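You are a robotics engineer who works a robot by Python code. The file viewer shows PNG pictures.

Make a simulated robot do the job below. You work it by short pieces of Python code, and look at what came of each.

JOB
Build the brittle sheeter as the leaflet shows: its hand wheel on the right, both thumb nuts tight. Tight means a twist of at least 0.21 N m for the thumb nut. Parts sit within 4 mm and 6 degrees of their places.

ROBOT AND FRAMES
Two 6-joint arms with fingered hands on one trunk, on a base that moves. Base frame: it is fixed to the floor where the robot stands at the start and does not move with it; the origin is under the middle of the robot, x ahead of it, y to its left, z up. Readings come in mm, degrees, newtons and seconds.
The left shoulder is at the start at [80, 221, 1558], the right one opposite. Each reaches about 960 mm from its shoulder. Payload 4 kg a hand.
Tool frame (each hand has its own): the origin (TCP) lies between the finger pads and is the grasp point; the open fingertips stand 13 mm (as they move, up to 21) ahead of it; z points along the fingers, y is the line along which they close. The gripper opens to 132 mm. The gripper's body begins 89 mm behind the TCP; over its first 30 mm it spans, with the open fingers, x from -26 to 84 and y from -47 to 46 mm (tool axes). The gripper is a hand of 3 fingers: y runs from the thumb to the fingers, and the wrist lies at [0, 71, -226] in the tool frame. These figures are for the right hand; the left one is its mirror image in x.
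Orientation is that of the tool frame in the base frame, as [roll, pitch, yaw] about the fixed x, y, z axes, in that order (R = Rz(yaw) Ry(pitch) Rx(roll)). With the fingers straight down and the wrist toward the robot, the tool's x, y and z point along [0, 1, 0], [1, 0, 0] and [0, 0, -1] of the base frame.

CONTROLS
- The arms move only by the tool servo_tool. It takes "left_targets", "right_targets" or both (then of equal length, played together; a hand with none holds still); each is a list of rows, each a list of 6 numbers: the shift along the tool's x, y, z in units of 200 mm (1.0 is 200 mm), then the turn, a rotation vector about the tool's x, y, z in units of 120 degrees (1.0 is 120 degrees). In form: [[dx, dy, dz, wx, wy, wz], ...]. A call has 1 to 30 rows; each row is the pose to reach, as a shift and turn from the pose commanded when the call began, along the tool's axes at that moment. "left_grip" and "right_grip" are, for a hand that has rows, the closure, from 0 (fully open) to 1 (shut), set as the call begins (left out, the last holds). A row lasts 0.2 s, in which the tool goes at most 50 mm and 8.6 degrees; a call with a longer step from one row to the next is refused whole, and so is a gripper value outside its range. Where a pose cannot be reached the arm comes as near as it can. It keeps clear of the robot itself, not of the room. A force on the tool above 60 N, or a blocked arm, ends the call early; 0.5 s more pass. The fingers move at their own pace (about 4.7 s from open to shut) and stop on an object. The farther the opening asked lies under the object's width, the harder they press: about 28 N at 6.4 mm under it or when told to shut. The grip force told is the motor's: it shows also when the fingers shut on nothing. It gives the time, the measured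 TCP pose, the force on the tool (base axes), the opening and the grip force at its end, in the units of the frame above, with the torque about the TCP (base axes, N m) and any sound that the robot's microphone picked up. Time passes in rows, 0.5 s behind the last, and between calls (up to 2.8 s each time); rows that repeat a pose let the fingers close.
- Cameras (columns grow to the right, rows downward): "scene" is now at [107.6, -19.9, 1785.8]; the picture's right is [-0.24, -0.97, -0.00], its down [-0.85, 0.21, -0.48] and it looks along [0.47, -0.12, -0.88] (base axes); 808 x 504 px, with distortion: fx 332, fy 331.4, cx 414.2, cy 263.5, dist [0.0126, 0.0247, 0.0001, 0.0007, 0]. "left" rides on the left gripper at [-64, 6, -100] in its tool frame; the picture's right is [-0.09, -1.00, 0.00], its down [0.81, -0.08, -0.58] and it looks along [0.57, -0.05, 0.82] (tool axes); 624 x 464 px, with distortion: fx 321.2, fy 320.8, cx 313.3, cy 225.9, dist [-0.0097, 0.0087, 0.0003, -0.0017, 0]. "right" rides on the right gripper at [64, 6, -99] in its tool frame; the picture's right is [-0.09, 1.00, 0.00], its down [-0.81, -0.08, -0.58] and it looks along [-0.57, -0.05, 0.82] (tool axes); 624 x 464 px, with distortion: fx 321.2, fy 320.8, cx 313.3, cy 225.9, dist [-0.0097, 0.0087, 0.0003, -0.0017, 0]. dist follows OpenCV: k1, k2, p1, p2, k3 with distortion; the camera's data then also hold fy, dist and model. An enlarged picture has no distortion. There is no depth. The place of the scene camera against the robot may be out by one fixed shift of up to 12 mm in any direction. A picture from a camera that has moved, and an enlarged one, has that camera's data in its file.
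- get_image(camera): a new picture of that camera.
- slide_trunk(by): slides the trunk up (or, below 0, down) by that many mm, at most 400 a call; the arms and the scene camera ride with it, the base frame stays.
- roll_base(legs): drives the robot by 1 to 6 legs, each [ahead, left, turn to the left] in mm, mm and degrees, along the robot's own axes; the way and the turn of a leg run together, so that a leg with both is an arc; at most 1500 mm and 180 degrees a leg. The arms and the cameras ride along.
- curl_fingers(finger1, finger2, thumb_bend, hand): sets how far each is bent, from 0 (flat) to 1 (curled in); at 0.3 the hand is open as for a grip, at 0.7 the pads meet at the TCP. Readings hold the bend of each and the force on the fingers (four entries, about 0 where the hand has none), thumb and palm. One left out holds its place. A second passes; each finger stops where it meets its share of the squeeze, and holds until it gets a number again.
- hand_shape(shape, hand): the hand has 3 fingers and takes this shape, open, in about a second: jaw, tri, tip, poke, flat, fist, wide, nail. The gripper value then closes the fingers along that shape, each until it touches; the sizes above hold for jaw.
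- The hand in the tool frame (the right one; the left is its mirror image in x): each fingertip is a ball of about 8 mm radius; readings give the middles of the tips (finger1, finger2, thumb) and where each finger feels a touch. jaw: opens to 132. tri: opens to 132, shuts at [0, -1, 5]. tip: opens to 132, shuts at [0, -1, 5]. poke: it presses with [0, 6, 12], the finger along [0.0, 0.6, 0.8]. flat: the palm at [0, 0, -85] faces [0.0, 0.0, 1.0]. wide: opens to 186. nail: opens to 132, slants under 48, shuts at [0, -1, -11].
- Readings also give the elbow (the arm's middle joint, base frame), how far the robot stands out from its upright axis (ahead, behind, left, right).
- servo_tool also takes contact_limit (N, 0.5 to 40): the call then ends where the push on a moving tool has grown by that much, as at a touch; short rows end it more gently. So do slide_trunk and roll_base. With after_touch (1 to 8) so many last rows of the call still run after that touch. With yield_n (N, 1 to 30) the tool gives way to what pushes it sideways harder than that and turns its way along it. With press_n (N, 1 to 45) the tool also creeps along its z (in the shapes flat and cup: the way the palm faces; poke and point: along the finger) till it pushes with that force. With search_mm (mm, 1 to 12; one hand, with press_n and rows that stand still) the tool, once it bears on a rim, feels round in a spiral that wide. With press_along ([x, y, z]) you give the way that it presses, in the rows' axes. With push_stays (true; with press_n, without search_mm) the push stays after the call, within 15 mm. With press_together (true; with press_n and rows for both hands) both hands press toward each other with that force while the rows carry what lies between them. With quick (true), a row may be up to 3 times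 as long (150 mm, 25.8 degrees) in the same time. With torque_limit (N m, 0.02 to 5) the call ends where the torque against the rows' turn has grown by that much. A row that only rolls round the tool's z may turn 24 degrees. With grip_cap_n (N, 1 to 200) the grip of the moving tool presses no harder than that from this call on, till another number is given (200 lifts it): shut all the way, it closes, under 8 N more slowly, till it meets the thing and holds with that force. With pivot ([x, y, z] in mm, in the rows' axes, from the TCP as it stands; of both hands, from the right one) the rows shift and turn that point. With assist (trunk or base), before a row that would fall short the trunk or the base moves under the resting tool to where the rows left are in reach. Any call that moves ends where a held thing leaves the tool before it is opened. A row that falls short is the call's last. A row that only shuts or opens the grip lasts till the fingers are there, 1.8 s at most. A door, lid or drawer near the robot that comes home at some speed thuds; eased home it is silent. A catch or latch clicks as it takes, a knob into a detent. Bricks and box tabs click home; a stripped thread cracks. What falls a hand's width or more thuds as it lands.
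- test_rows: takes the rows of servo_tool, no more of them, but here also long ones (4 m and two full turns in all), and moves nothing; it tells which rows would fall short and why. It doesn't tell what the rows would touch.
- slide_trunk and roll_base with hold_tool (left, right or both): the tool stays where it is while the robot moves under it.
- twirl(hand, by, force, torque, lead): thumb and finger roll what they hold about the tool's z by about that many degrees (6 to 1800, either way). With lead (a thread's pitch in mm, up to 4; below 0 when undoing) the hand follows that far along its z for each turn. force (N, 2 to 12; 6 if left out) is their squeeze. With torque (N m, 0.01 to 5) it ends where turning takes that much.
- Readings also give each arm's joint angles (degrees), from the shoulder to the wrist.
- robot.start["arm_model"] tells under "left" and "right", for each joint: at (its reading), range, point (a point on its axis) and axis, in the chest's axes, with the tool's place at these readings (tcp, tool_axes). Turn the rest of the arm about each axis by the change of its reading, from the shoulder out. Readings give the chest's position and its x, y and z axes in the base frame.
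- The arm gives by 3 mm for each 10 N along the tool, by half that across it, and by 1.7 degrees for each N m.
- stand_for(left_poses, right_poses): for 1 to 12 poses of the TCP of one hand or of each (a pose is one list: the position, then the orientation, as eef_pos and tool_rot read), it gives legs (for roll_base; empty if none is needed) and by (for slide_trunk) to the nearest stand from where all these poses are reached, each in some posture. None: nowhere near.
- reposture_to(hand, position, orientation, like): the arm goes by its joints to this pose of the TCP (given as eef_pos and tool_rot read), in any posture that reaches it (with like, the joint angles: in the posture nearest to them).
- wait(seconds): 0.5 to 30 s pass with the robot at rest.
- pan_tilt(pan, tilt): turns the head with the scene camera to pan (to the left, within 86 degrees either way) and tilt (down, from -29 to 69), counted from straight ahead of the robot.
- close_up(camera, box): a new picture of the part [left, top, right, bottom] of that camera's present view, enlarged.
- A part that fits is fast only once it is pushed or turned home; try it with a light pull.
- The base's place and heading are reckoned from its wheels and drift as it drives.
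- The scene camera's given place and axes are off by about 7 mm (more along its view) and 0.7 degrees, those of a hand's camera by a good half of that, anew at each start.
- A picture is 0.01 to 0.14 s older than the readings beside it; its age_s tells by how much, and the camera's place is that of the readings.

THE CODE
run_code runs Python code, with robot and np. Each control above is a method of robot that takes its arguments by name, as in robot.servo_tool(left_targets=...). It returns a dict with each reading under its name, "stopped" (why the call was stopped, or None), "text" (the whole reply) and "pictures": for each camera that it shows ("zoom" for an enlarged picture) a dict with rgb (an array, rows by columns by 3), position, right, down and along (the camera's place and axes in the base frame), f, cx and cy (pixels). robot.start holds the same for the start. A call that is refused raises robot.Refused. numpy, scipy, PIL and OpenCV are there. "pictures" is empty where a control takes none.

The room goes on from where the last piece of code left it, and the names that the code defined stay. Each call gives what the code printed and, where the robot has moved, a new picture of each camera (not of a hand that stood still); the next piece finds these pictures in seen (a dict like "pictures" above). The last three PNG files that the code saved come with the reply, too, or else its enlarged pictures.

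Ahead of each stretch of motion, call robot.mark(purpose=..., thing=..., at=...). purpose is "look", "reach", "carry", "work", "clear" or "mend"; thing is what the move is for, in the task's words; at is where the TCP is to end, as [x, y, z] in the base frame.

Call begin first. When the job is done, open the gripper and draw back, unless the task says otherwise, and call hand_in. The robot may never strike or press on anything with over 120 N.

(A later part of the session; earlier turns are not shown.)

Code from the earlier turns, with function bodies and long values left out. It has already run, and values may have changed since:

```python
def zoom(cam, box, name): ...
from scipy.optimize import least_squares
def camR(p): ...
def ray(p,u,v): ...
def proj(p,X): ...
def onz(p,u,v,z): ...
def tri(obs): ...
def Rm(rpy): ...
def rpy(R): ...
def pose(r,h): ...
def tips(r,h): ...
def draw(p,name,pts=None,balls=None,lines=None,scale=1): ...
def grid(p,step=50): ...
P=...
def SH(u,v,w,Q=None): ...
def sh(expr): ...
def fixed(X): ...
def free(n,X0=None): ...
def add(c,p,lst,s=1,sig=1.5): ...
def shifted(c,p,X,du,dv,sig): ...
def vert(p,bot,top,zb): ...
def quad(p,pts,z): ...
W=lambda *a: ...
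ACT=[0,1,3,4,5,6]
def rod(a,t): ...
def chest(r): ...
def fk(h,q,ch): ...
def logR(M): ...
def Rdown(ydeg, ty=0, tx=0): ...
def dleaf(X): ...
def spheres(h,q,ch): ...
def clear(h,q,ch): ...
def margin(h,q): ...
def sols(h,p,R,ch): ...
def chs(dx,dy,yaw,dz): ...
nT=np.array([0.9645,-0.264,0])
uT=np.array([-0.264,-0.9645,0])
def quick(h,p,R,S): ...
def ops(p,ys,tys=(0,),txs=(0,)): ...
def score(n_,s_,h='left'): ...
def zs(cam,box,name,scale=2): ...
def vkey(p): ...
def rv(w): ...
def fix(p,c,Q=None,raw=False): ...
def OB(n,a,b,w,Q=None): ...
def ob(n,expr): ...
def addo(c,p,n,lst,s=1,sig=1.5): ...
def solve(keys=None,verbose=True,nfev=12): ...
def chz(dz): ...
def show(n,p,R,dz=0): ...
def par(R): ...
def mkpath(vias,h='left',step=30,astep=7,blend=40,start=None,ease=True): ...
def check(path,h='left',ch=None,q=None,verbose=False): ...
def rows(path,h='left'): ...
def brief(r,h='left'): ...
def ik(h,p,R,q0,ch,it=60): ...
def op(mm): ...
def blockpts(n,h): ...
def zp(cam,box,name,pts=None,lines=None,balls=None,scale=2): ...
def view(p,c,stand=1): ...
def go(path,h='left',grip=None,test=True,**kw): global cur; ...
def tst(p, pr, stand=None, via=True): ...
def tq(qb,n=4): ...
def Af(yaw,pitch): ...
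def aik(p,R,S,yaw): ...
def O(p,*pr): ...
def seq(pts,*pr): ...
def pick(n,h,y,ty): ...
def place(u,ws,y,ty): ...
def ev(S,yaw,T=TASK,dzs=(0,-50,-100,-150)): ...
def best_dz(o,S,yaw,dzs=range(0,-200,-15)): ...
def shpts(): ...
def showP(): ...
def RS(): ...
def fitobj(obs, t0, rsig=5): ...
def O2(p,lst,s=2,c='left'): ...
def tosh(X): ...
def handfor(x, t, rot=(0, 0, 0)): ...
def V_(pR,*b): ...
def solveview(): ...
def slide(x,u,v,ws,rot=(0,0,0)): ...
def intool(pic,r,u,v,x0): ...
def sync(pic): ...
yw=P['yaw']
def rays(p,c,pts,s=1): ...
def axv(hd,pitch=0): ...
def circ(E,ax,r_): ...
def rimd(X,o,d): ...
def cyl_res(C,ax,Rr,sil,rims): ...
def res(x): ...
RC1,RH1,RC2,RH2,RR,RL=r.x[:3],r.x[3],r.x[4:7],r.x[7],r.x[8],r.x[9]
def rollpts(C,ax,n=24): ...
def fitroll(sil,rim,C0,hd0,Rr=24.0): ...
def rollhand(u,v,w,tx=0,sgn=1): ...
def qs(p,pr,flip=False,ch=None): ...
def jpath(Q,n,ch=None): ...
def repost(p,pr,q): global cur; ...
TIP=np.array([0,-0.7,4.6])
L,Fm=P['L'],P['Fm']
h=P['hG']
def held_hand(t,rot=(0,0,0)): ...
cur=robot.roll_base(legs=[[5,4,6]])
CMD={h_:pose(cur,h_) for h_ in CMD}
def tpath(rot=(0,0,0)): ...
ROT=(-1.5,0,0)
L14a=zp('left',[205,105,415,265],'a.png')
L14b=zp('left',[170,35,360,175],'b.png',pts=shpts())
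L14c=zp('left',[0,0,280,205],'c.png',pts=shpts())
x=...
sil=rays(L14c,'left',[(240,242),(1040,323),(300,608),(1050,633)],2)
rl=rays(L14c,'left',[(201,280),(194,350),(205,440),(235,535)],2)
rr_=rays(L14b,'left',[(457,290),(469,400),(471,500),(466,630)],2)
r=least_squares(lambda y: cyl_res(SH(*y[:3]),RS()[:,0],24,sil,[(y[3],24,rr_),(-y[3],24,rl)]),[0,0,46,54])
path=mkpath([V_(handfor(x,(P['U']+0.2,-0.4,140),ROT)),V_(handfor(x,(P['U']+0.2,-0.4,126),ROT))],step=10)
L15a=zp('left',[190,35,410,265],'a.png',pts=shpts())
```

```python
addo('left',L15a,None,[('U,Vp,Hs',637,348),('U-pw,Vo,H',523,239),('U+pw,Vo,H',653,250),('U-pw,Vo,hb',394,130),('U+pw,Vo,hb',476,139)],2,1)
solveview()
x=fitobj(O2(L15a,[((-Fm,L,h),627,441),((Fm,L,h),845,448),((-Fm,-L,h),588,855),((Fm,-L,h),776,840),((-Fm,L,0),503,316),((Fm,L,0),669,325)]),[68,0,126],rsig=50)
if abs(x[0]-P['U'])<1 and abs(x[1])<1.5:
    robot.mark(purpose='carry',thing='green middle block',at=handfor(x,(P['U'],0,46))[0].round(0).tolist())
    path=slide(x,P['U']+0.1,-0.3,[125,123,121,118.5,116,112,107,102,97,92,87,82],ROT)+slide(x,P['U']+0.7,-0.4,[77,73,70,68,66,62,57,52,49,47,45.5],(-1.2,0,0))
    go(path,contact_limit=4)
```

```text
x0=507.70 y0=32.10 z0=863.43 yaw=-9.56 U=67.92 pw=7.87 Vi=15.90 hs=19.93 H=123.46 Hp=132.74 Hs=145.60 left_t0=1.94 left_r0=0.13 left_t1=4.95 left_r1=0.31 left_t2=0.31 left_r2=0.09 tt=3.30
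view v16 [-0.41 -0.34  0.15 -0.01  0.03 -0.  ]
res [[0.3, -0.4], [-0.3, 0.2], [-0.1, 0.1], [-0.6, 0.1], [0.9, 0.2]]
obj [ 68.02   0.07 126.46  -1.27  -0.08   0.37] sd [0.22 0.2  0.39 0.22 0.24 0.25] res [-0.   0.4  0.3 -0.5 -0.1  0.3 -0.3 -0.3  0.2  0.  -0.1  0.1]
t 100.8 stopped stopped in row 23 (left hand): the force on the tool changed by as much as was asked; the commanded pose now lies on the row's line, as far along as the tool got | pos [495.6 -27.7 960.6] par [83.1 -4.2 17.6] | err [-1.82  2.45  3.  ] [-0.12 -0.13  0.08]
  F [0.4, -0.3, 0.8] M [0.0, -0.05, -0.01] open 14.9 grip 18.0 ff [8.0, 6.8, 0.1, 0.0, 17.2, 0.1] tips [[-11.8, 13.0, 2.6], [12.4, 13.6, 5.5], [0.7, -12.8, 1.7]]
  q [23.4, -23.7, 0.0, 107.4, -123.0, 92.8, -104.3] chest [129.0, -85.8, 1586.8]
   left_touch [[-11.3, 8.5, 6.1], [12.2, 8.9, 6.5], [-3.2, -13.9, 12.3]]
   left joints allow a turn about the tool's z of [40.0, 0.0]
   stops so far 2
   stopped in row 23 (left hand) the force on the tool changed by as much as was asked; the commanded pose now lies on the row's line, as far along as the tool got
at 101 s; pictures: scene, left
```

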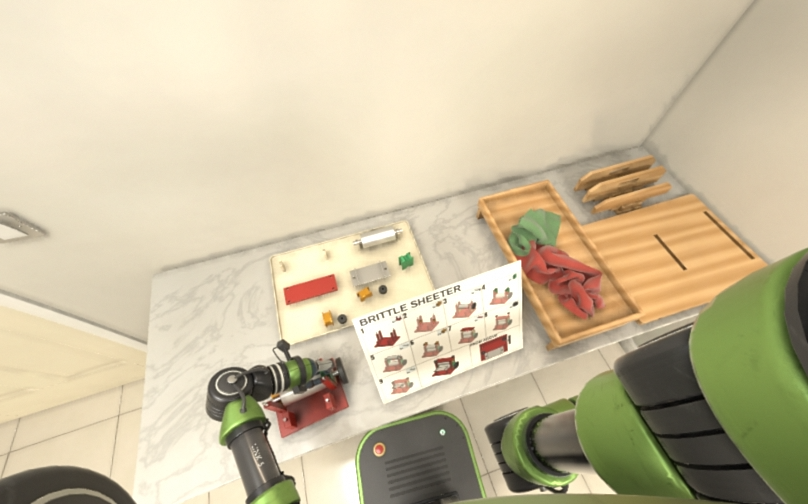

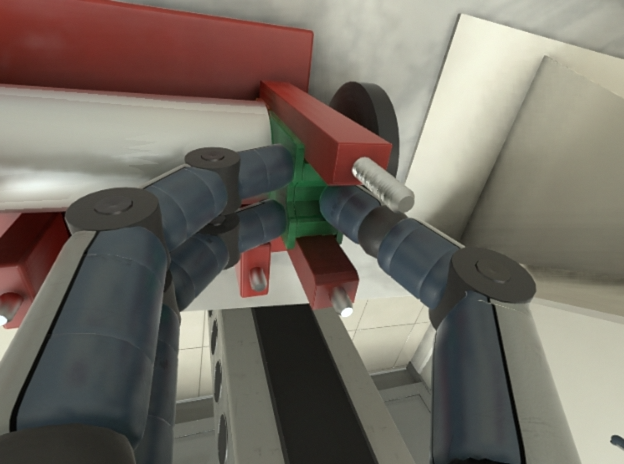

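```python
robot.mark(purpose='clear',thing='green middle block',at=SH(60,0,175).round(0).tolist())
go([CMD['left']]*2,grip=op(35))
S=fk('left',cur['left_joint angles'],chest(cur))[2][1]; byaw=cur['robot x, y, heading'][2]; print(S@nT,S@uT)
y1=P['g1_a']+90
for ty in (5,10,13,16,20):
    R_=Rdown(y1,ty); g=OB('g1',0,0,37)-R_@TIP
    print(ty,[(dz,(lambda a: None if a is None else (a[0][ACT].round(0).tolist(),round(a[1])))(aik(g,R_,S+[0,0,dz],byaw))) for dz in (0,-30)])
    print('   place',[(lambda a:(a[0][ACT].round(0).tolist(),round(a[2])))(aik(SH(-68,0,w),Rdown(yw-90,ty),S,byaw)) for w in (88,195)])
L16a=zp('left',[200,70,430,330],'a.png',pts=shpts()+[SH(P['U']+a*Fm,b*L,46+50.6) for a in (-1,1) for b in (-1,1)])
```

```text
t 102.2 stopped None | pos [495.2 -27.7 960.4] par [83.  -4.  17.5] | err [-0.4  0.  -0.2] [ 0.12  0.19 -0.09]
  F [-0.9, 0.9, 0.1] M [0.01, 0.01, -0.01] open 35.8 grip 0.0 ff [0.1, 0.1, 0.0, 0.1, 0.1, 0.1] tips [[-12.3, 25.3, 5.2], [11.6, 26.2, 5.1], [0.4, -26.8, 4.6]]
  q [23.3, -23.7, 0.0, 107.3, -123.1, 92.8, -104.2] chest [128.8, -85.8, 1586.8]
   left_mean force [0.61, 0.34, 0.56]
   right_mean force [0.2, 0.1, 0.02]
   left joints allow a turn about the tool's z of [40.0, 0.0]
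   stops so far 2
241.37637561669166 -166.45514255442427
5 [(0, None), (-30, ([-34.0, 44.0, 21.0, -42.0, -42.0, -102.0], 43))]
   place [([3.0, -24.0, 112.0, -40.0, -89.0, -79.0], 13), ([3.0, -24.0, 130.0, -41.0, -103.0, -91.0], 12)]
10 [(0, None), (-30, ([-33.0, 37.0, 34.0, -36.0, -42.0, -107.0], 24))]
   place [([3.0, -27.0, 113.0, -41.0, -85.0, -75.0], 14), ([3.0, -28.0, 131.0, -41.0, -98.0, -86.0], 14)]
13 [(0, None), (-30, ([-32.0, 34.0, 38.0, -34.0, -41.0, -108.0], 16))]
   place [([2.0, -29.0, 114.0, -42.0, -82.0, -71.0], 15), ([2.0, -30.0, 132.0, -42.0, -95.0, -83.0], 15)]
16 [(0, ([-31.0, 38.0, 25.0, -40.0, -30.0, -98.0], 36)), (-30, ([-31.0, 32.0, 41.0, -31.0, -39.0, -109.0], 10))]
   place [([2.0, -30.0, 114.0, -43.0, -79.0, -68.0], 16), ([2.0, -32.0, 133.0, -42.0, -92.0, -80.0], 14)]
20 [(0, ([-30.0, 34.0, 31.0, -36.0, -28.0, -101.0], 24)), (-30, ([-30.0, 30.0, 45.0, -28.0, -36.0, -110.0], 1))]
   place [([1.0, -32.0, 114.0, -44.0, -76.0, -63.0], 17), ([1.0, -34.0, 133.0, -43.0, -88.0, -75.0], 14)]
at 102 s; pictures: scene, left, a.png
```

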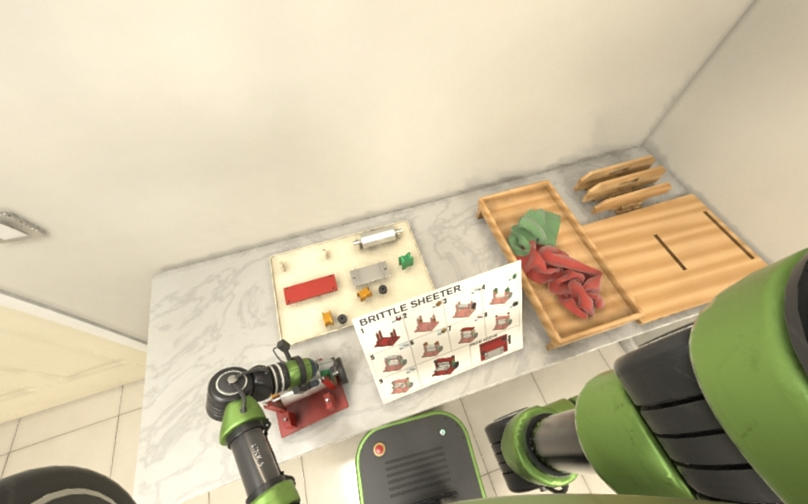

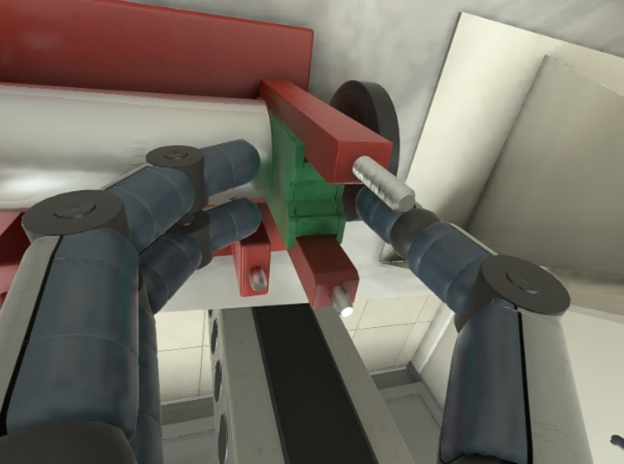

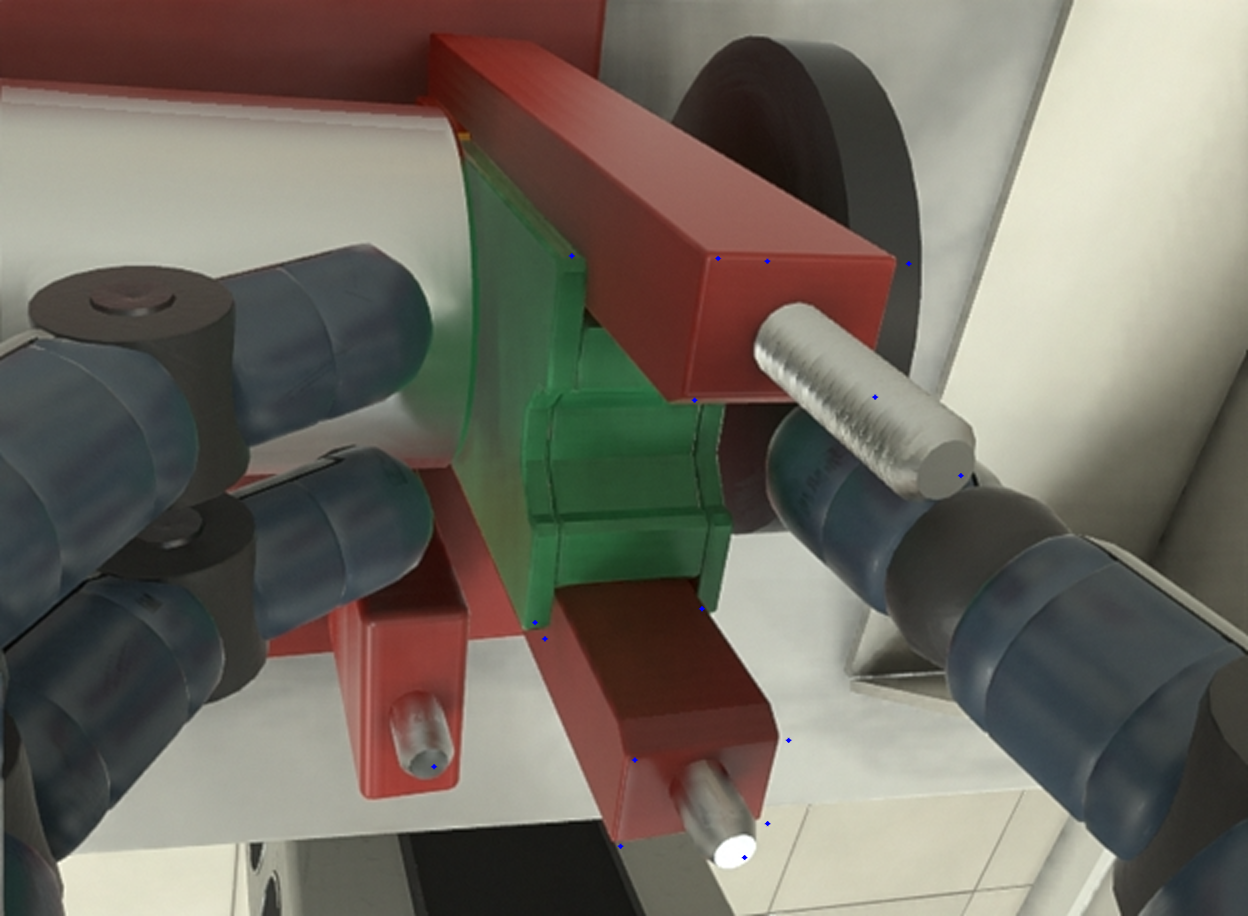

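```python
addo('left',L16a,None,[('U,Vp,Hs',946,469),('U,-Vp,Hp',734,851),('Us,Vs,Hsp',428,763),('U-pw,Vo,H',706,252),('U+pw,Vo,H',896,258),('U-pw,Vc,H',682,394),('U-pw,Vo,hb',432,33),('U+pw,Vo,hb',530,41),('U-pw,-Vc,H',624,754),('U+pw,-Vc,H',778,735),('U-pw,-Vo,H',611,841)],2,1)
solveview()
xs=fitobj(O2(L16a,[((-Fm,L,h),572,262),((-Fm,-L,h),537,630),((Fm,-L,h),705,614),((-Fm,L,0),467,141)]),[68,0,46],rsig=0.7)
```

```text
x0=507.70 y0=32.10 z0=863.43 yaw=-9.56 U=67.92 pw=7.87 Vi=15.90 hs=19.93 H=123.46 Hp=132.74 Hs=145.60 left_t0=1.94 left_r0=0.13 left_t1=4.95 left_r1=0.31 left_t2=0.31 left_r2=0.09 tt=3.30
view v17 [-0.28 -0.69  0.66 -0.   -0.01  0.03]
res [[-0.4, -0.5], [0.1, 0.3], [-0.2, -0.0], [-0.3, 0.3], [0.2, 0.1], [0.3, 0.1], [-0.9, -0.5], [1.0, 0.1], [0.4, 0.2], [0.4, 0.0], [0.0, -0.1]]
obj [69.01 -0.35 47.77  0.11 -0.46  0.28] sd [0.29 0.31 0.51 0.3  0.32 0.29] res [ 0.3 -0.  -0.  -0.5  0.   0.5 -0.4  0.1]
at 102 s; pictures: none, as the robot has not moved
```

```python
TY=17; R_=Rdown(y1,TY); GG=OB('g1',0,0,37.5)-R_@TIP
def swing(A,B,fa,fb):
    qA=qs(*A,fa); qB=qs(*B,fb); jp=jpath([qA,qB],16); d=np.subtract(B[0],A[0]); d=d/np.linalg.norm(d)
    dev=max(np.linalg.norm(np.cross(p_-A[0],d)) for p_,_,_ in jp); cl=min(clear('left',q,chest(cur)) for _,_,q in jp)
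    print('dev',round(dev),'clear',round(cl),'zmin',round(min(p_[2] for p_,_,_ in jp)),'nmax',round(max(p_@nT for p_,_,_ in jp)),qA[ACT].round(0),qB[ACT].round(0)); return qB,dev,cl
A=([650,-70,1060],(88,-8,16))
for B in [(GG+[20,25,85],(y1-3,12,6)),(GG+[35,25,85],(y1-3,12,6)),(GG+[35,35,100],(y1-3,10,6))]:
    swing(A,B,True,False)
q=qs(GG,(y1,TY,0)); print(q,clear('left',q,chest(cur)))
for dzz in (20,40,60,80): q=qs(GG+[0,0,dzz],(y1,TY,0)); print(dzz,q,clear('left',q,chest(cur)))
```

```text
dev 206 clear 47 zmin 994 nmax 897 [  14.   -4.  108. -125.   90.  -83.] [ -30.   26.   60.  -31.  -48. -119.]
dev 201 clear 52 zmin 994 nmax 906 [  14.   -4.  108. -125.   90.  -83.] [ -29.   28.   57.  -31.  -47. -119.]
dev 208 clear 57 zmin 1009 nmax 908 [  14.   -4.  108. -125.   90.  -83.] [ -29.   27.   62.  -30.  -51. -123.]
[-30.86  36.88   0.    26.63 -38.89 -29.92 -98.75] 32.531674815775744
20 [ -30.86   32.63    0.     38.15  -32.33  -35.85 -106.55] 32.454675794491266
40 [ -30.86   30.27    0.     45.82  -28.88  -40.43 -110.93] 37.64088838156931
60 [ -30.86   28.72    0.     51.91  -26.57  -44.44 -114.06] 45.09955321463107
80 [ -30.86   27.67    0.     57.06  -24.87  -48.13 -116.52] 53.910015976023246
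at 102 s; pictures: none, as the robot has not moved
```

```python
for A in [([690,-110,1080],(100,-10,35)),([700,-120,1085],(102,-18,38)),([700,-110,1080],(100,-15,30))]:
  for B in [(GG+[55,15,100],(168,5,20)),(GG+[65,15,100],(166,2,20)),(GG+[45,15,90],(170,8,14))]:
    swing(A,B,True,False)
```

```text
dev 141 clear 39 zmin 1009 nmax 895 [  16.   -4.  102. -108.   76.  -88.] [ -33.   28.   56.  -52.  -43. -109.]
dev 139 clear 43 zmin 1009 nmax 902 [  16.   -4.  102. -108.   76.  -88.] [ -32.   30.   52.  -53.  -41. -112.]
dev 157 clear 43 zmin 999 nmax 899 [  16.   -4.  102. -108.   76.  -88.] [ -32.   28.   55.  -44.  -44. -113.]
dev 130 clear 36 zmin 1009 nmax 889 [  14.   -6.  103. -105.   70.  -97.] [ -33.   28.   56.  -52.  -43. -109.]
dev 128 clear 39 zmin 1009 nmax 897 [  14.   -6.  103. -105.   70.  -97.] [ -32.   30.   52.  -53.  -41. -112.]
dev 144 clear 40 zmin 999 nmax 894 [  14.   -6.  103. -105.   70.  -97.] [ -32.   28.   55.  -44.  -44. -113.]
dev 141 clear 40 zmin 1009 nmax 894 [  13.   -4.  104. -114.   73.  -88.] [ -33.   28.   56.  -52.  -43. -109.]
dev 138 clear 43 zmin 1009 nmax 902 [  13.   -4.  104. -114.   73.  -88.] [ -32.   30.   52.  -53.  -41. -112.]
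dev 156 clear 43 zmin 999 nmax 898 [  13.   -4.  104. -114.   73.  -88.] [ -32.   28.   55.  -44.  -44. -113.]
at 102 s; pictures: none, as the robot has not moved
```

```python
A=([700,-110,1080],(100,-15,30)); B=(GG+[45,15,90],(170,8,14)); qB,dev,cl=swing(A,B,True,False)
p,R=CMD['left']; pr=par(R)
path=mkpath([(p+[3,0,85],pr+[0,1.5,-1],22),A],step=32); check(path)
robot.mark(purpose='reach',thing='second green middle block',at=GG.round(0).tolist())
go(path)
assert not cur['stopped']
repost(*B,qB)
path=mkpath([(GG+[3,2,58],(y1-1,TY-1,2),25),(GG+[0,0,38],(y1,TY,0))],step=16); check(path)
go(path,grip=op(36))
L17a=zp('left',[150,110,450,330],'a.png',pts=blockpts('g1','hG'))
```

```text
dev 156 clear 43 zmin 999 nmax 898 [  13.   -4.  104. -114.   73.  -88.] [ -32.   28.   55.  -44.  -44. -113.]
rows 11 ik_err 0.0 leaflet 80 limit 15.8 maxdq 5
t 105.0 stopped None | pos [ 702.2 -113.3 1078.8] par [ 99.8 -14.8  29.7] | err [ 2.2 -3.3 -1.2] [ 0.25  0.25 -0.12]
  F [0.0, -0.2, -0.9] M [-0.01, -0.01, 0.01] open 35.8 grip 0.0 ff [0.0, 0.0, 0.1, 0.1, 0.1, 0.1] tips [[-12.3, 25.3, 5.2], [11.6, 26.2, 5.1], [0.4, -26.8, 4.6]]
  q [13.1, -4.0, 0.0, 104.1, -114.2, 72.9, -88.1] chest [128.4, -84.9, 1586.8]
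   left joints allow a turn about the tool's z of [70.0, -70.0]
   stops so far 2
t 108.9 stopped None | pos [ 730.6 -384.   999.1] par [170.1   8.   14.2] | err [-0.22 -0.71  0.48] [-0.03 -0.2   0.13]
  F [0.5, -0.6, -0.3] M [0.04, 0.01, 0.01] open 35.8 grip 0.1 ff [0.0, 0.0, 0.1, 0.1, 0.0, 0.0] tips [[-12.3, 25.3, 5.2], [11.6, 26.2, 5.1], [0.4, -26.8, 4.6]]
  q [-31.9, 27.4, 0.0, 56.8, -43.7, -44.7, -112.8] chest [129.6, -87.6, 1588.4]
   stops so far 2
rows 7 ik_err 0.0 leaflet 37 limit 43.4 maxdq 4
t 110.8 stopped None | pos [ 686.5 -396.9  945.9] par [175.5  17.1  -0.1] | err [ 0.68  1.39 -0.72] [-0.09  0.1  -0.17]
  F [-0.1, 0.4, 0.2] M [0.03, 0.0, 0.02] open 36.3 grip 0.1 ff [0.0, 0.0, 0.0, 0.0, 0.1, 0.0] tips [[-12.3, 25.3, 5.2], [11.6, 26.2, 5.1], [0.4, -26.8, 4.6]]
  q [-30.6, 29.1, 0.0, 47.6, -28.1, -40.5, -111.9] chest [129.6, -87.4, 1588.4]
   left joints allow a turn about the tool's z of [30.0, -40.0]
   stops so far 2
at 111 s; pictures: scene, left, a.png
```

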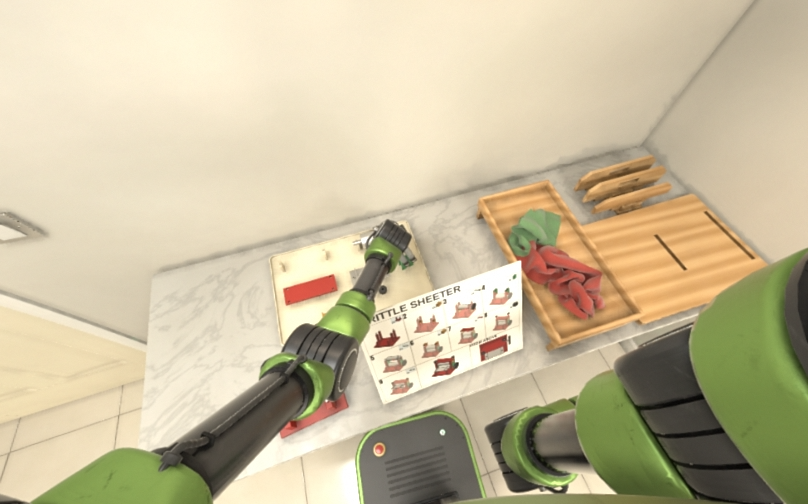

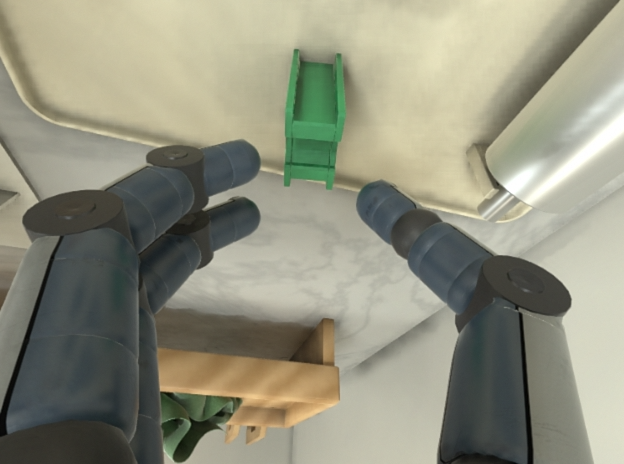

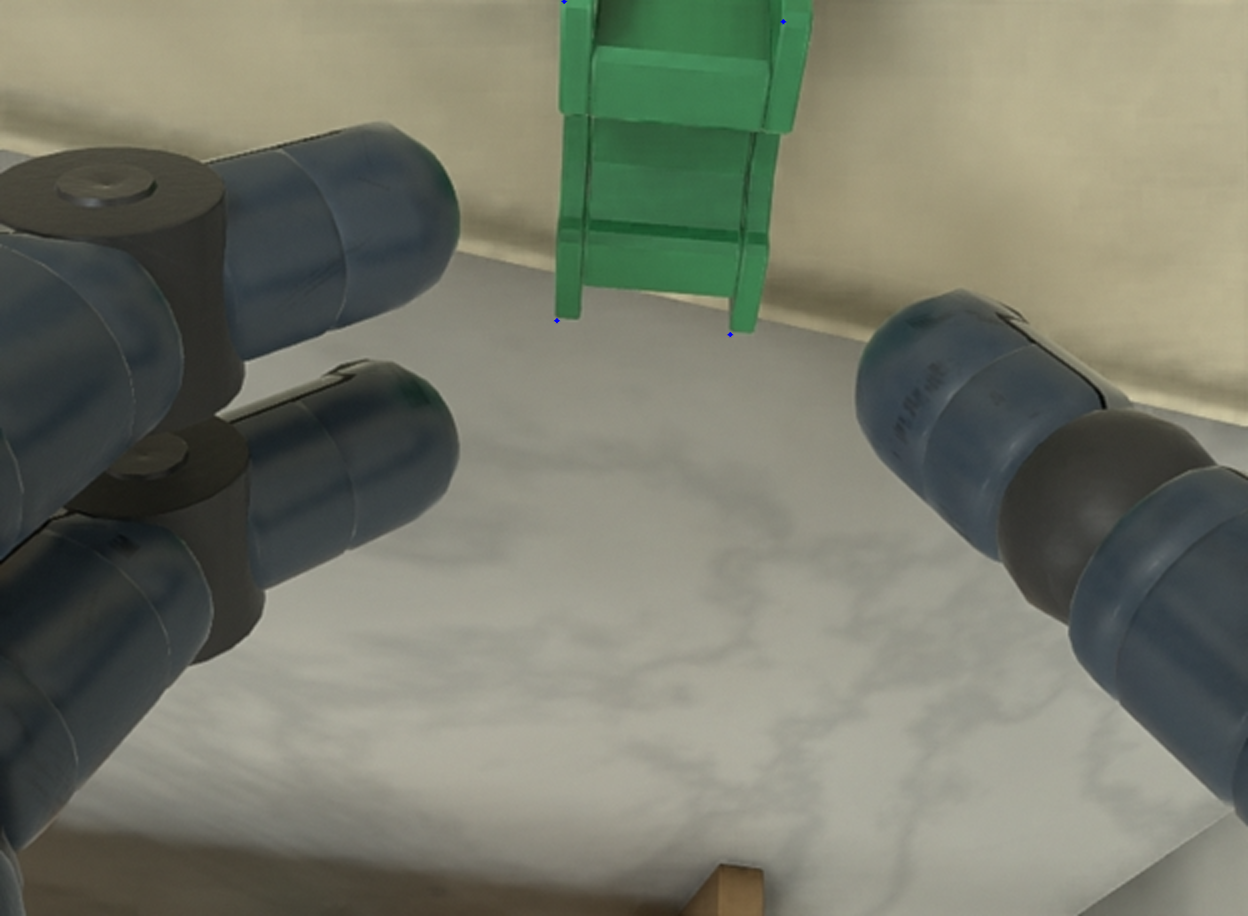

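```python
addo('left',L17a,'g1',[('-L,Fm,hG',568,319),('-L,-Fm,hG',742,333),('L,-Fm,hG',797,20)],2)
solveview(); sync(L17a)
L17b=zp('left',[440,0,624,235],'b.png',pts=rollpts(RC2,axv(RH2)))
GG=OB('g1',0,0,36.8)-Rdown(y1,TY)@TIP
path=mkpath([(GG,(y1,TY,0))],step=12); check(path)
go(path)
assert not cur['stopped'] and max(cur['left_finger forces'])<1
go([CMD['left']]*5,grip=1)
```

```text
x0=507.70 y0=32.10 z0=863.43 yaw=-9.56 U=67.92 pw=7.87 Vi=15.90 hs=19.93 H=123.46 Hp=132.74 Hs=145.60 left_t0=1.94 left_r0=0.13 left_t1=4.95 left_r1=0.31 left_t2=0.31 left_r2=0.09 tt=3.30
view v18 [-1.28 -0.1   0.11 -0.    0.01 -0.01]
res [[-0.2, 0.1], [-0.5, 0.1], [-0.1, -0.0]]
rows 5 ik_err 0.1 leaflet 31 limit 24.4 maxdq 5
t 112.2 stopped None | pos [ 687.4 -398.2  910.2] par [175.9  17.   -0.2] | err [1.58 0.09 2.28] [0.01 0.19 0.2 ]
  F [0.5, 0.2, -0.8] M [-0.01, -0.03, 0.02] open 36.3 grip 0.0 ff [0.0, 0.0, 0.1, 0.1, 0.0, 0.0] tips [[-12.3, 25.3, 5.2], [11.6, 26.2, 5.1], [0.4, -26.8, 4.6]]
  q [-30.7, 34.8, 0.0, 31.0, -36.5, -31.7, -101.4] chest [129.7, -87.6, 1588.4]
   left joints allow a turn about the tool's z of [20.0, -10.0]
   stops so far 2
t 114.1 stopped None | pos [ 687.8 -398.3  910. ] par [175.9  17.   -0.2] | err [ 1.51 -0.04  1.39] [0.01 0.13 0.14]
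  F [0.3, -0.3, -0.5] M [0.03, 0.01, 0.01] open 20.0 grip 18.3 ff [9.2, 8.3, 0.0, 0.0, 17.4, 0.0] tips [[-12.0, 17.3, 5.1], [12.8, 18.1, 4.4], [0.2, -16.9, 3.2]]
  q [-30.7, 35.0, 0.0, 30.6, -36.7, -31.5, -101.1] chest [129.8, -87.6, 1588.4]
   left_mean force [-0.11, 0.39, 0.19]
   left_touch [[-10.5, 11.0, 5.5], [12.6, 12.1, 5.5], [-0.1, -11.2, 2.6]]
   right_mean force [0.03, 0.12, 0.15]
   left joints allow a turn about the tool's z of [20.0, -10.0]
   stops so far 2
at 114 s; pictures: scene, left, b.png
```

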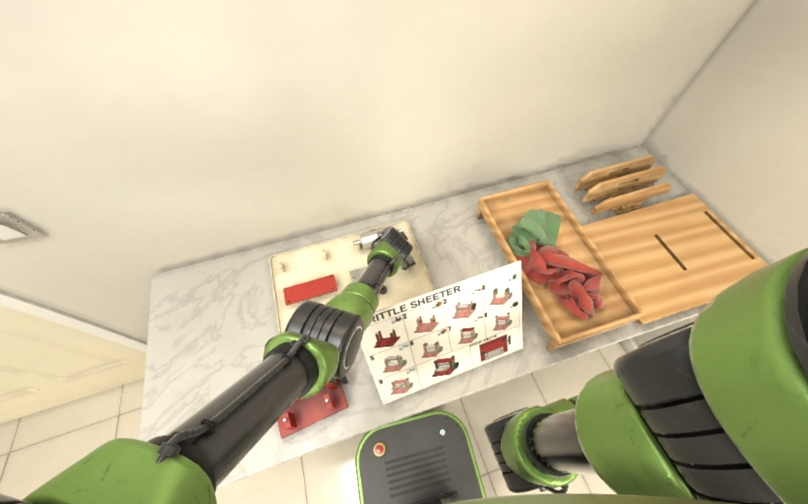

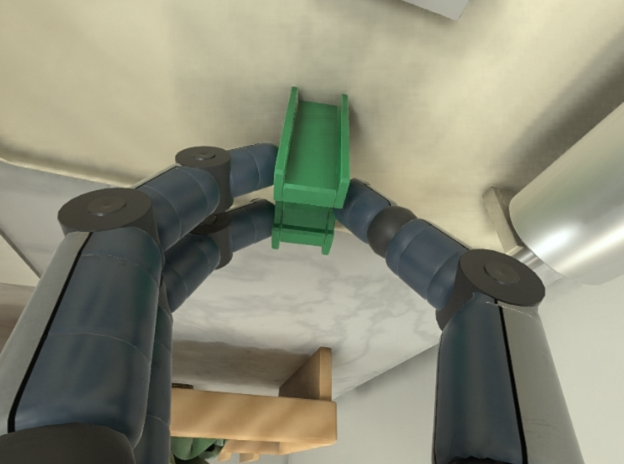

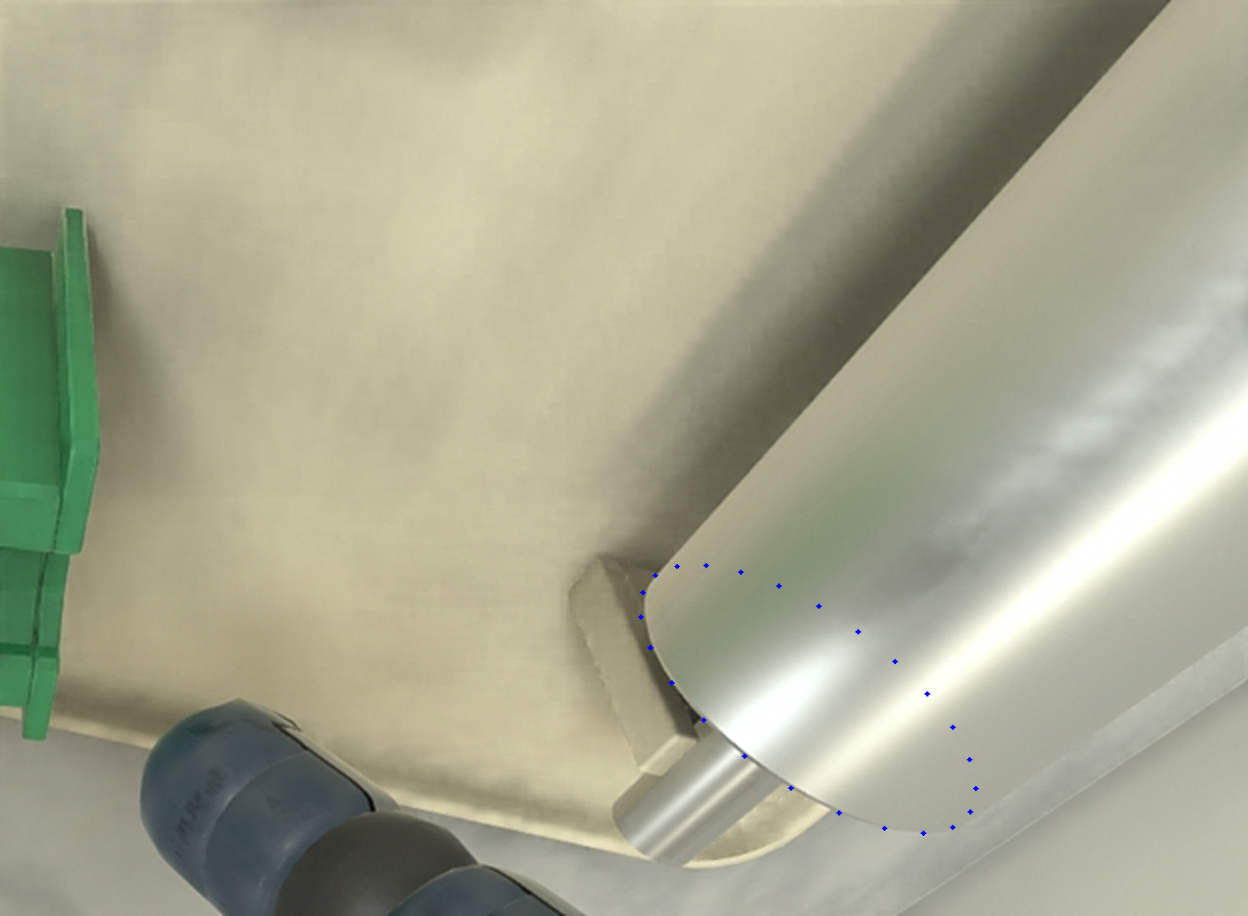

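```python
yp=yw+270; Hv=SH(-P['U'],0,193)-Rdown(yp,TY)@[0,0.3,0]+SH(0,-1.4,0)-SH(0,0,0)
path=mkpath([(GG+[3,0,75],(y1,TY,0),25),([720,-230,1030],(y1+15,TY,0),70),([640,40,1080],(yp-12,TY,0),80),(Hv,(yp,TY,0))],step=36); check(path)
robot.mark(purpose='carry',thing='second green middle block',at=SH(-P['U'],0,89).round(0).tolist())
go(path)
L18a=zp('left',[195,78,435,262],'a.png')
L18b=zp('left',[225,0,405,130],'b.png',pts=shpts())
L18c=zp('left',[0,0,280,205],'c.png',pts=shpts())
```

```text
rows 21 ik_err 0.0 leaflet 33 limit 14.6 maxdq 11
t 119.5 stopped None | pos [ 516.5  100.  1055.7] par [-99.8  16.8   0.2] | err [-1.14  0.4  -0.73] [ 0.22  0.17 -0.27]
  F [0.4, 0.0, -0.8] M [0.02, 0.02, -0.02] open 19.6 grip 18.0 ff [9.3, 8.4, 0.1, 0.0, 17.6, 0.0] tips [[-12.0, 17.3, 5.1], [11.6, 17.2, 5.1], [-0.3, -17.9, 3.0]]
  q [1.4, -32.9, 0.0, 132.5, -42.3, -90.4, -78.7] chest [128.8, -85.4, 1587.9]
   left_touch [[-11.2, 11.0, 5.6], [10.9, 11.9, 4.3], [-0.4, -12.0, 3.6]]
   left joints allow a turn about the tool's z of [50.0, -40.0]
   stops so far 2
at 119 s; pictures: scene, left, a.png, b.png, c.png
```

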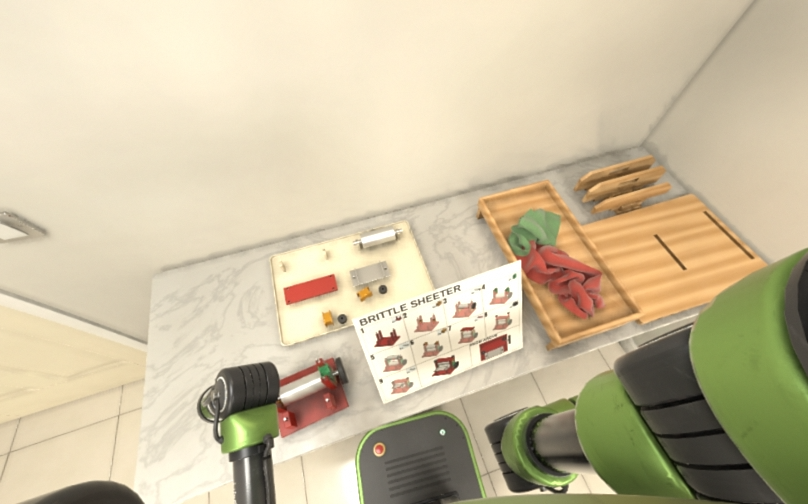

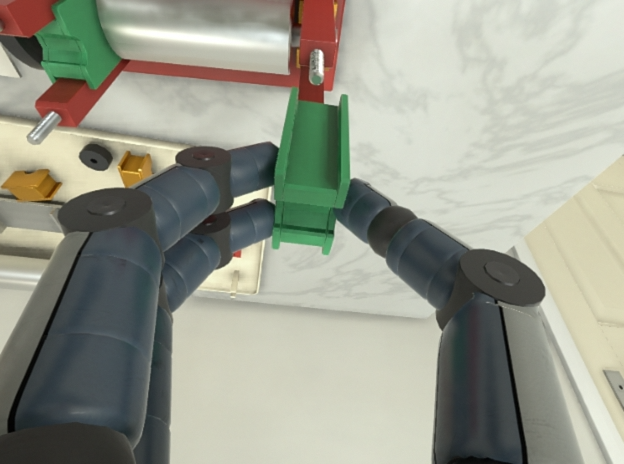

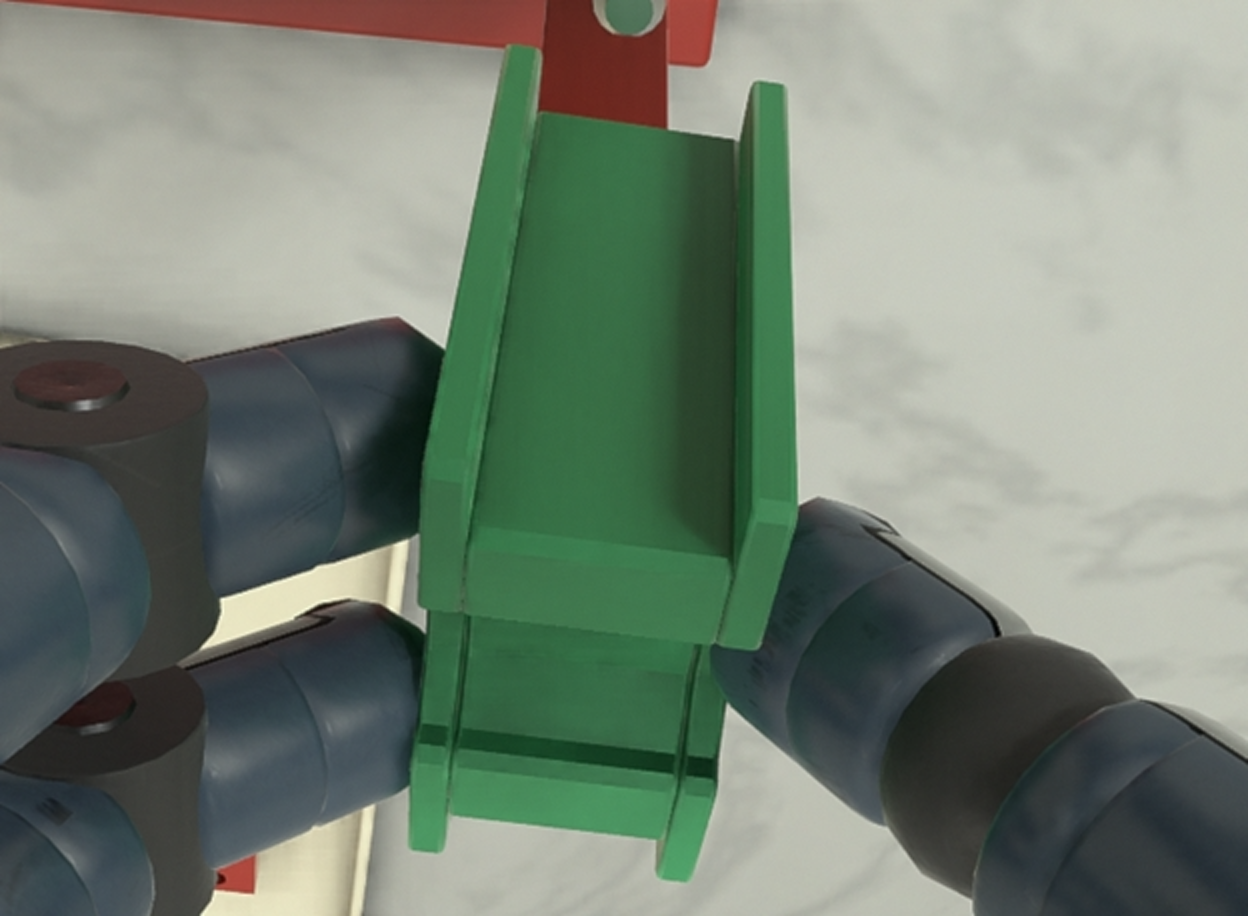

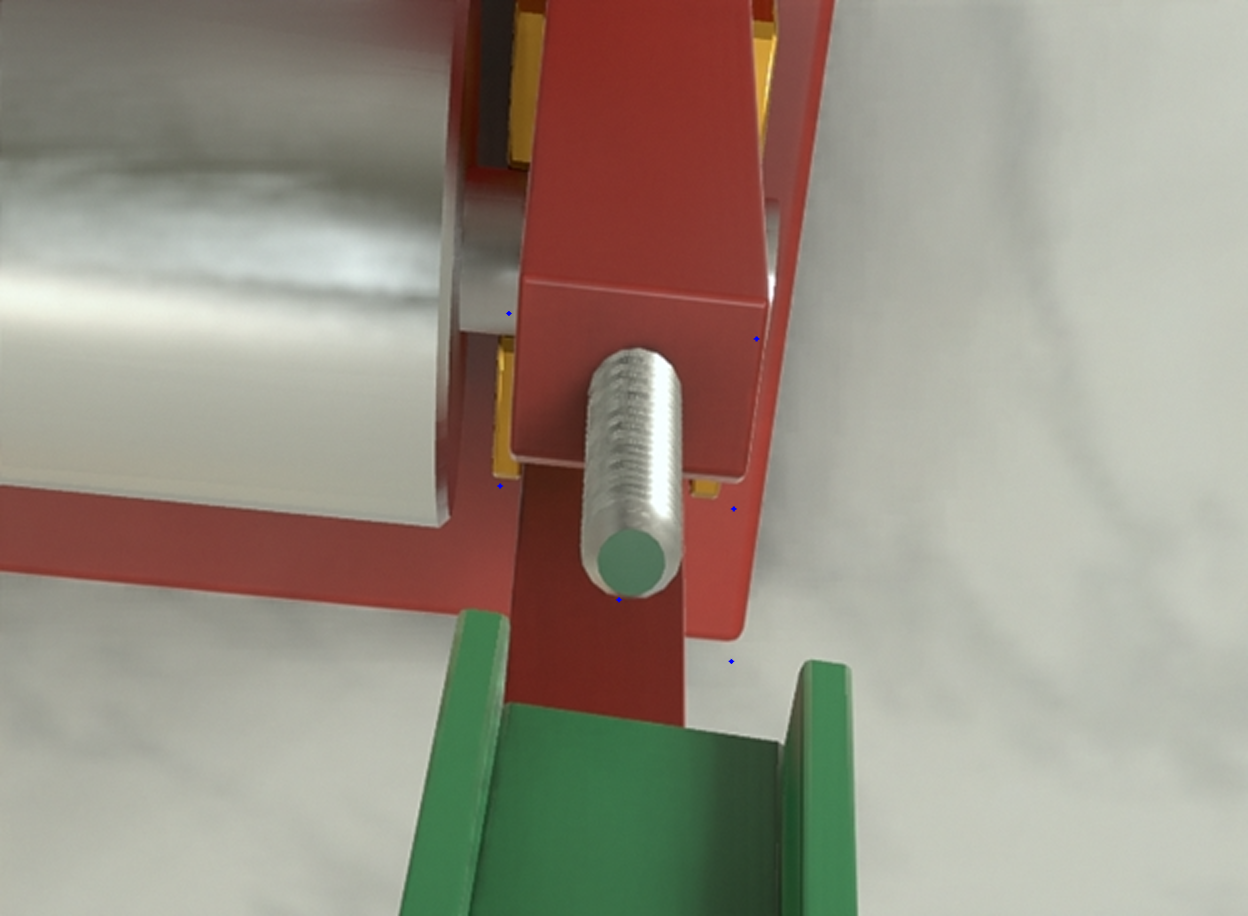

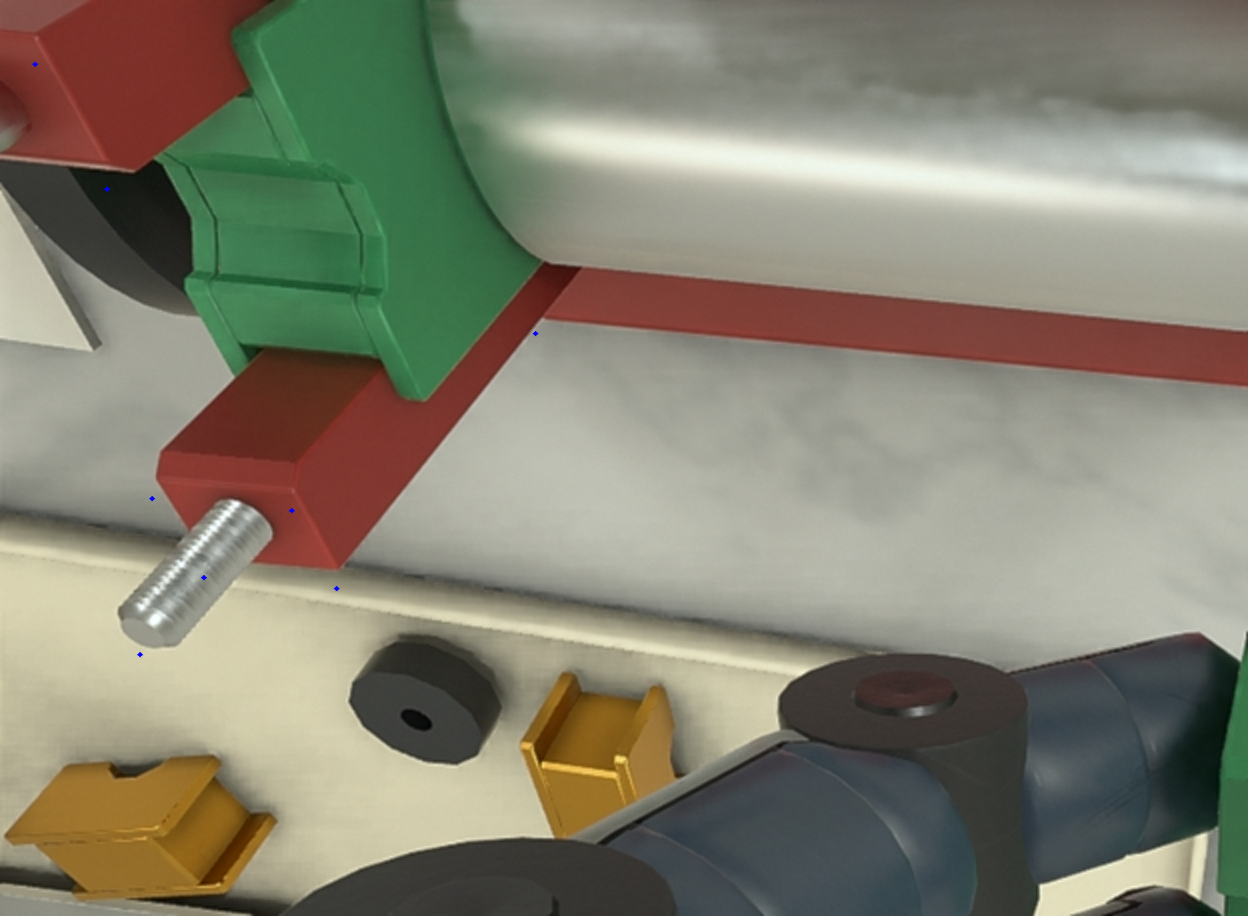

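```python
addo('left',L18b,None,[('-U,-Vp,Hs',631,563),('-U+pw,-Vo,H',520,276),('-U-pw,-Vo,H',769,302),('-U+pw,-Vc,H',511,457),('-U-pw,-Vc,H',746,479),('-Bu,Bb,hb',743,640)],2,1.2)
addo('left',L18c,None,[('U,Vp,Hs',143,632),('U-pw,-Vo,H',38,33),('U-pw,-Vc,H',108,165),('U+pw,Vc,H',156,474),('U-pw,Vc,H',293,488),('U-pw,Vo,H',339,569)],2,1)
solveview()
print('nut check',proj(fix(L18c,'left'),OB('n1',0,0,P['hN']))*2)
x=fitobj(O2(L18a,[((Fm,-L,h),448,472),((-Fm,-L,h),773,511),((Fm,L,h),425,851),((-Fm,L,h),674,881),((Fm,-L,0),523,45),((-Fm,-L,0),769,82)]),[-68,0,150])
path=mkpath([V_(handfor(x,(-P['U'],0,140))),V_(handfor(x,(-P['U'],0,126)))],step=10)
go(path)
L19a=zp('left',[185,0,445,262],'a.png',pts=shpts())
L19b=zp('left',[0,0,360,200],'b.png',pts=shpts())
```

```text
x0=507.70 y0=32.10 z0=863.43 yaw=-9.56 U=67.92 pw=7.87 Vi=15.90 hs=19.93 H=123.46 Hp=132.74 Hs=145.60 left_t0=1.94 left_r0=0.13 left_t1=4.95 left_r1=0.31 left_t2=0.31 left_r2=0.09 tt=3.30
view v19 [ 1.56 -0.6   0.95 -0.24 -0.1   0.05]
res [[-0.2, 0.5], [0.3, 0.6], [0.3, 0.8], [0.0, -2.3], [-0.1, -1.3], [-1.0, 0.8], [-0.5, 0.0], [-0.4, 1.2], [0.7, -1.3], [-0.7, 1.2], [0.7, 0.5], [0.1, -0.5]]
nut check [[419.33 718.25]]
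obj [-68.91  -0.41 151.04   0.15   1.99  -1.8 ] sd [0.13 0.21 0.23 0.16 0.16 0.19] res [-0.9 -0.8  0.9  0.9  0.5  0.1 -0.3 -0.7 -0.5  0.4  0.3  0. ]
t 120.8 stopped None | pos [ 518.4   98.7 1032.4] par [-97.1  16.5  -1.9] | err [ 0.75 -1.41  1.38] [0.14 0.23 0.1 ]
  F [-0.8, 1.1, 0.0] M [0.03, 0.0, 0.05] open 19.6 grip 18.5 ff [9.4, 8.2, 0.0, 0.0, 17.6, 0.0] tips [[-12.0, 17.3, 5.1], [11.6, 17.2, 5.1], [-0.3, -17.9, 3.0]]
  q [3.5, -32.4, 0.0, 128.7, -40.1, -87.8, -76.2] chest [129.0, -85.5, 1587.9]
   left_touch [[-11.2, 11.2, 5.1], [12.5, 11.3, 5.4], [-0.3, -12.0, 3.1]]
   left joints allow a turn about the tool's z of [50.0, -50.0]
   stops so far 2
at 121 s; pictures: scene, left, a.png, b.png
```

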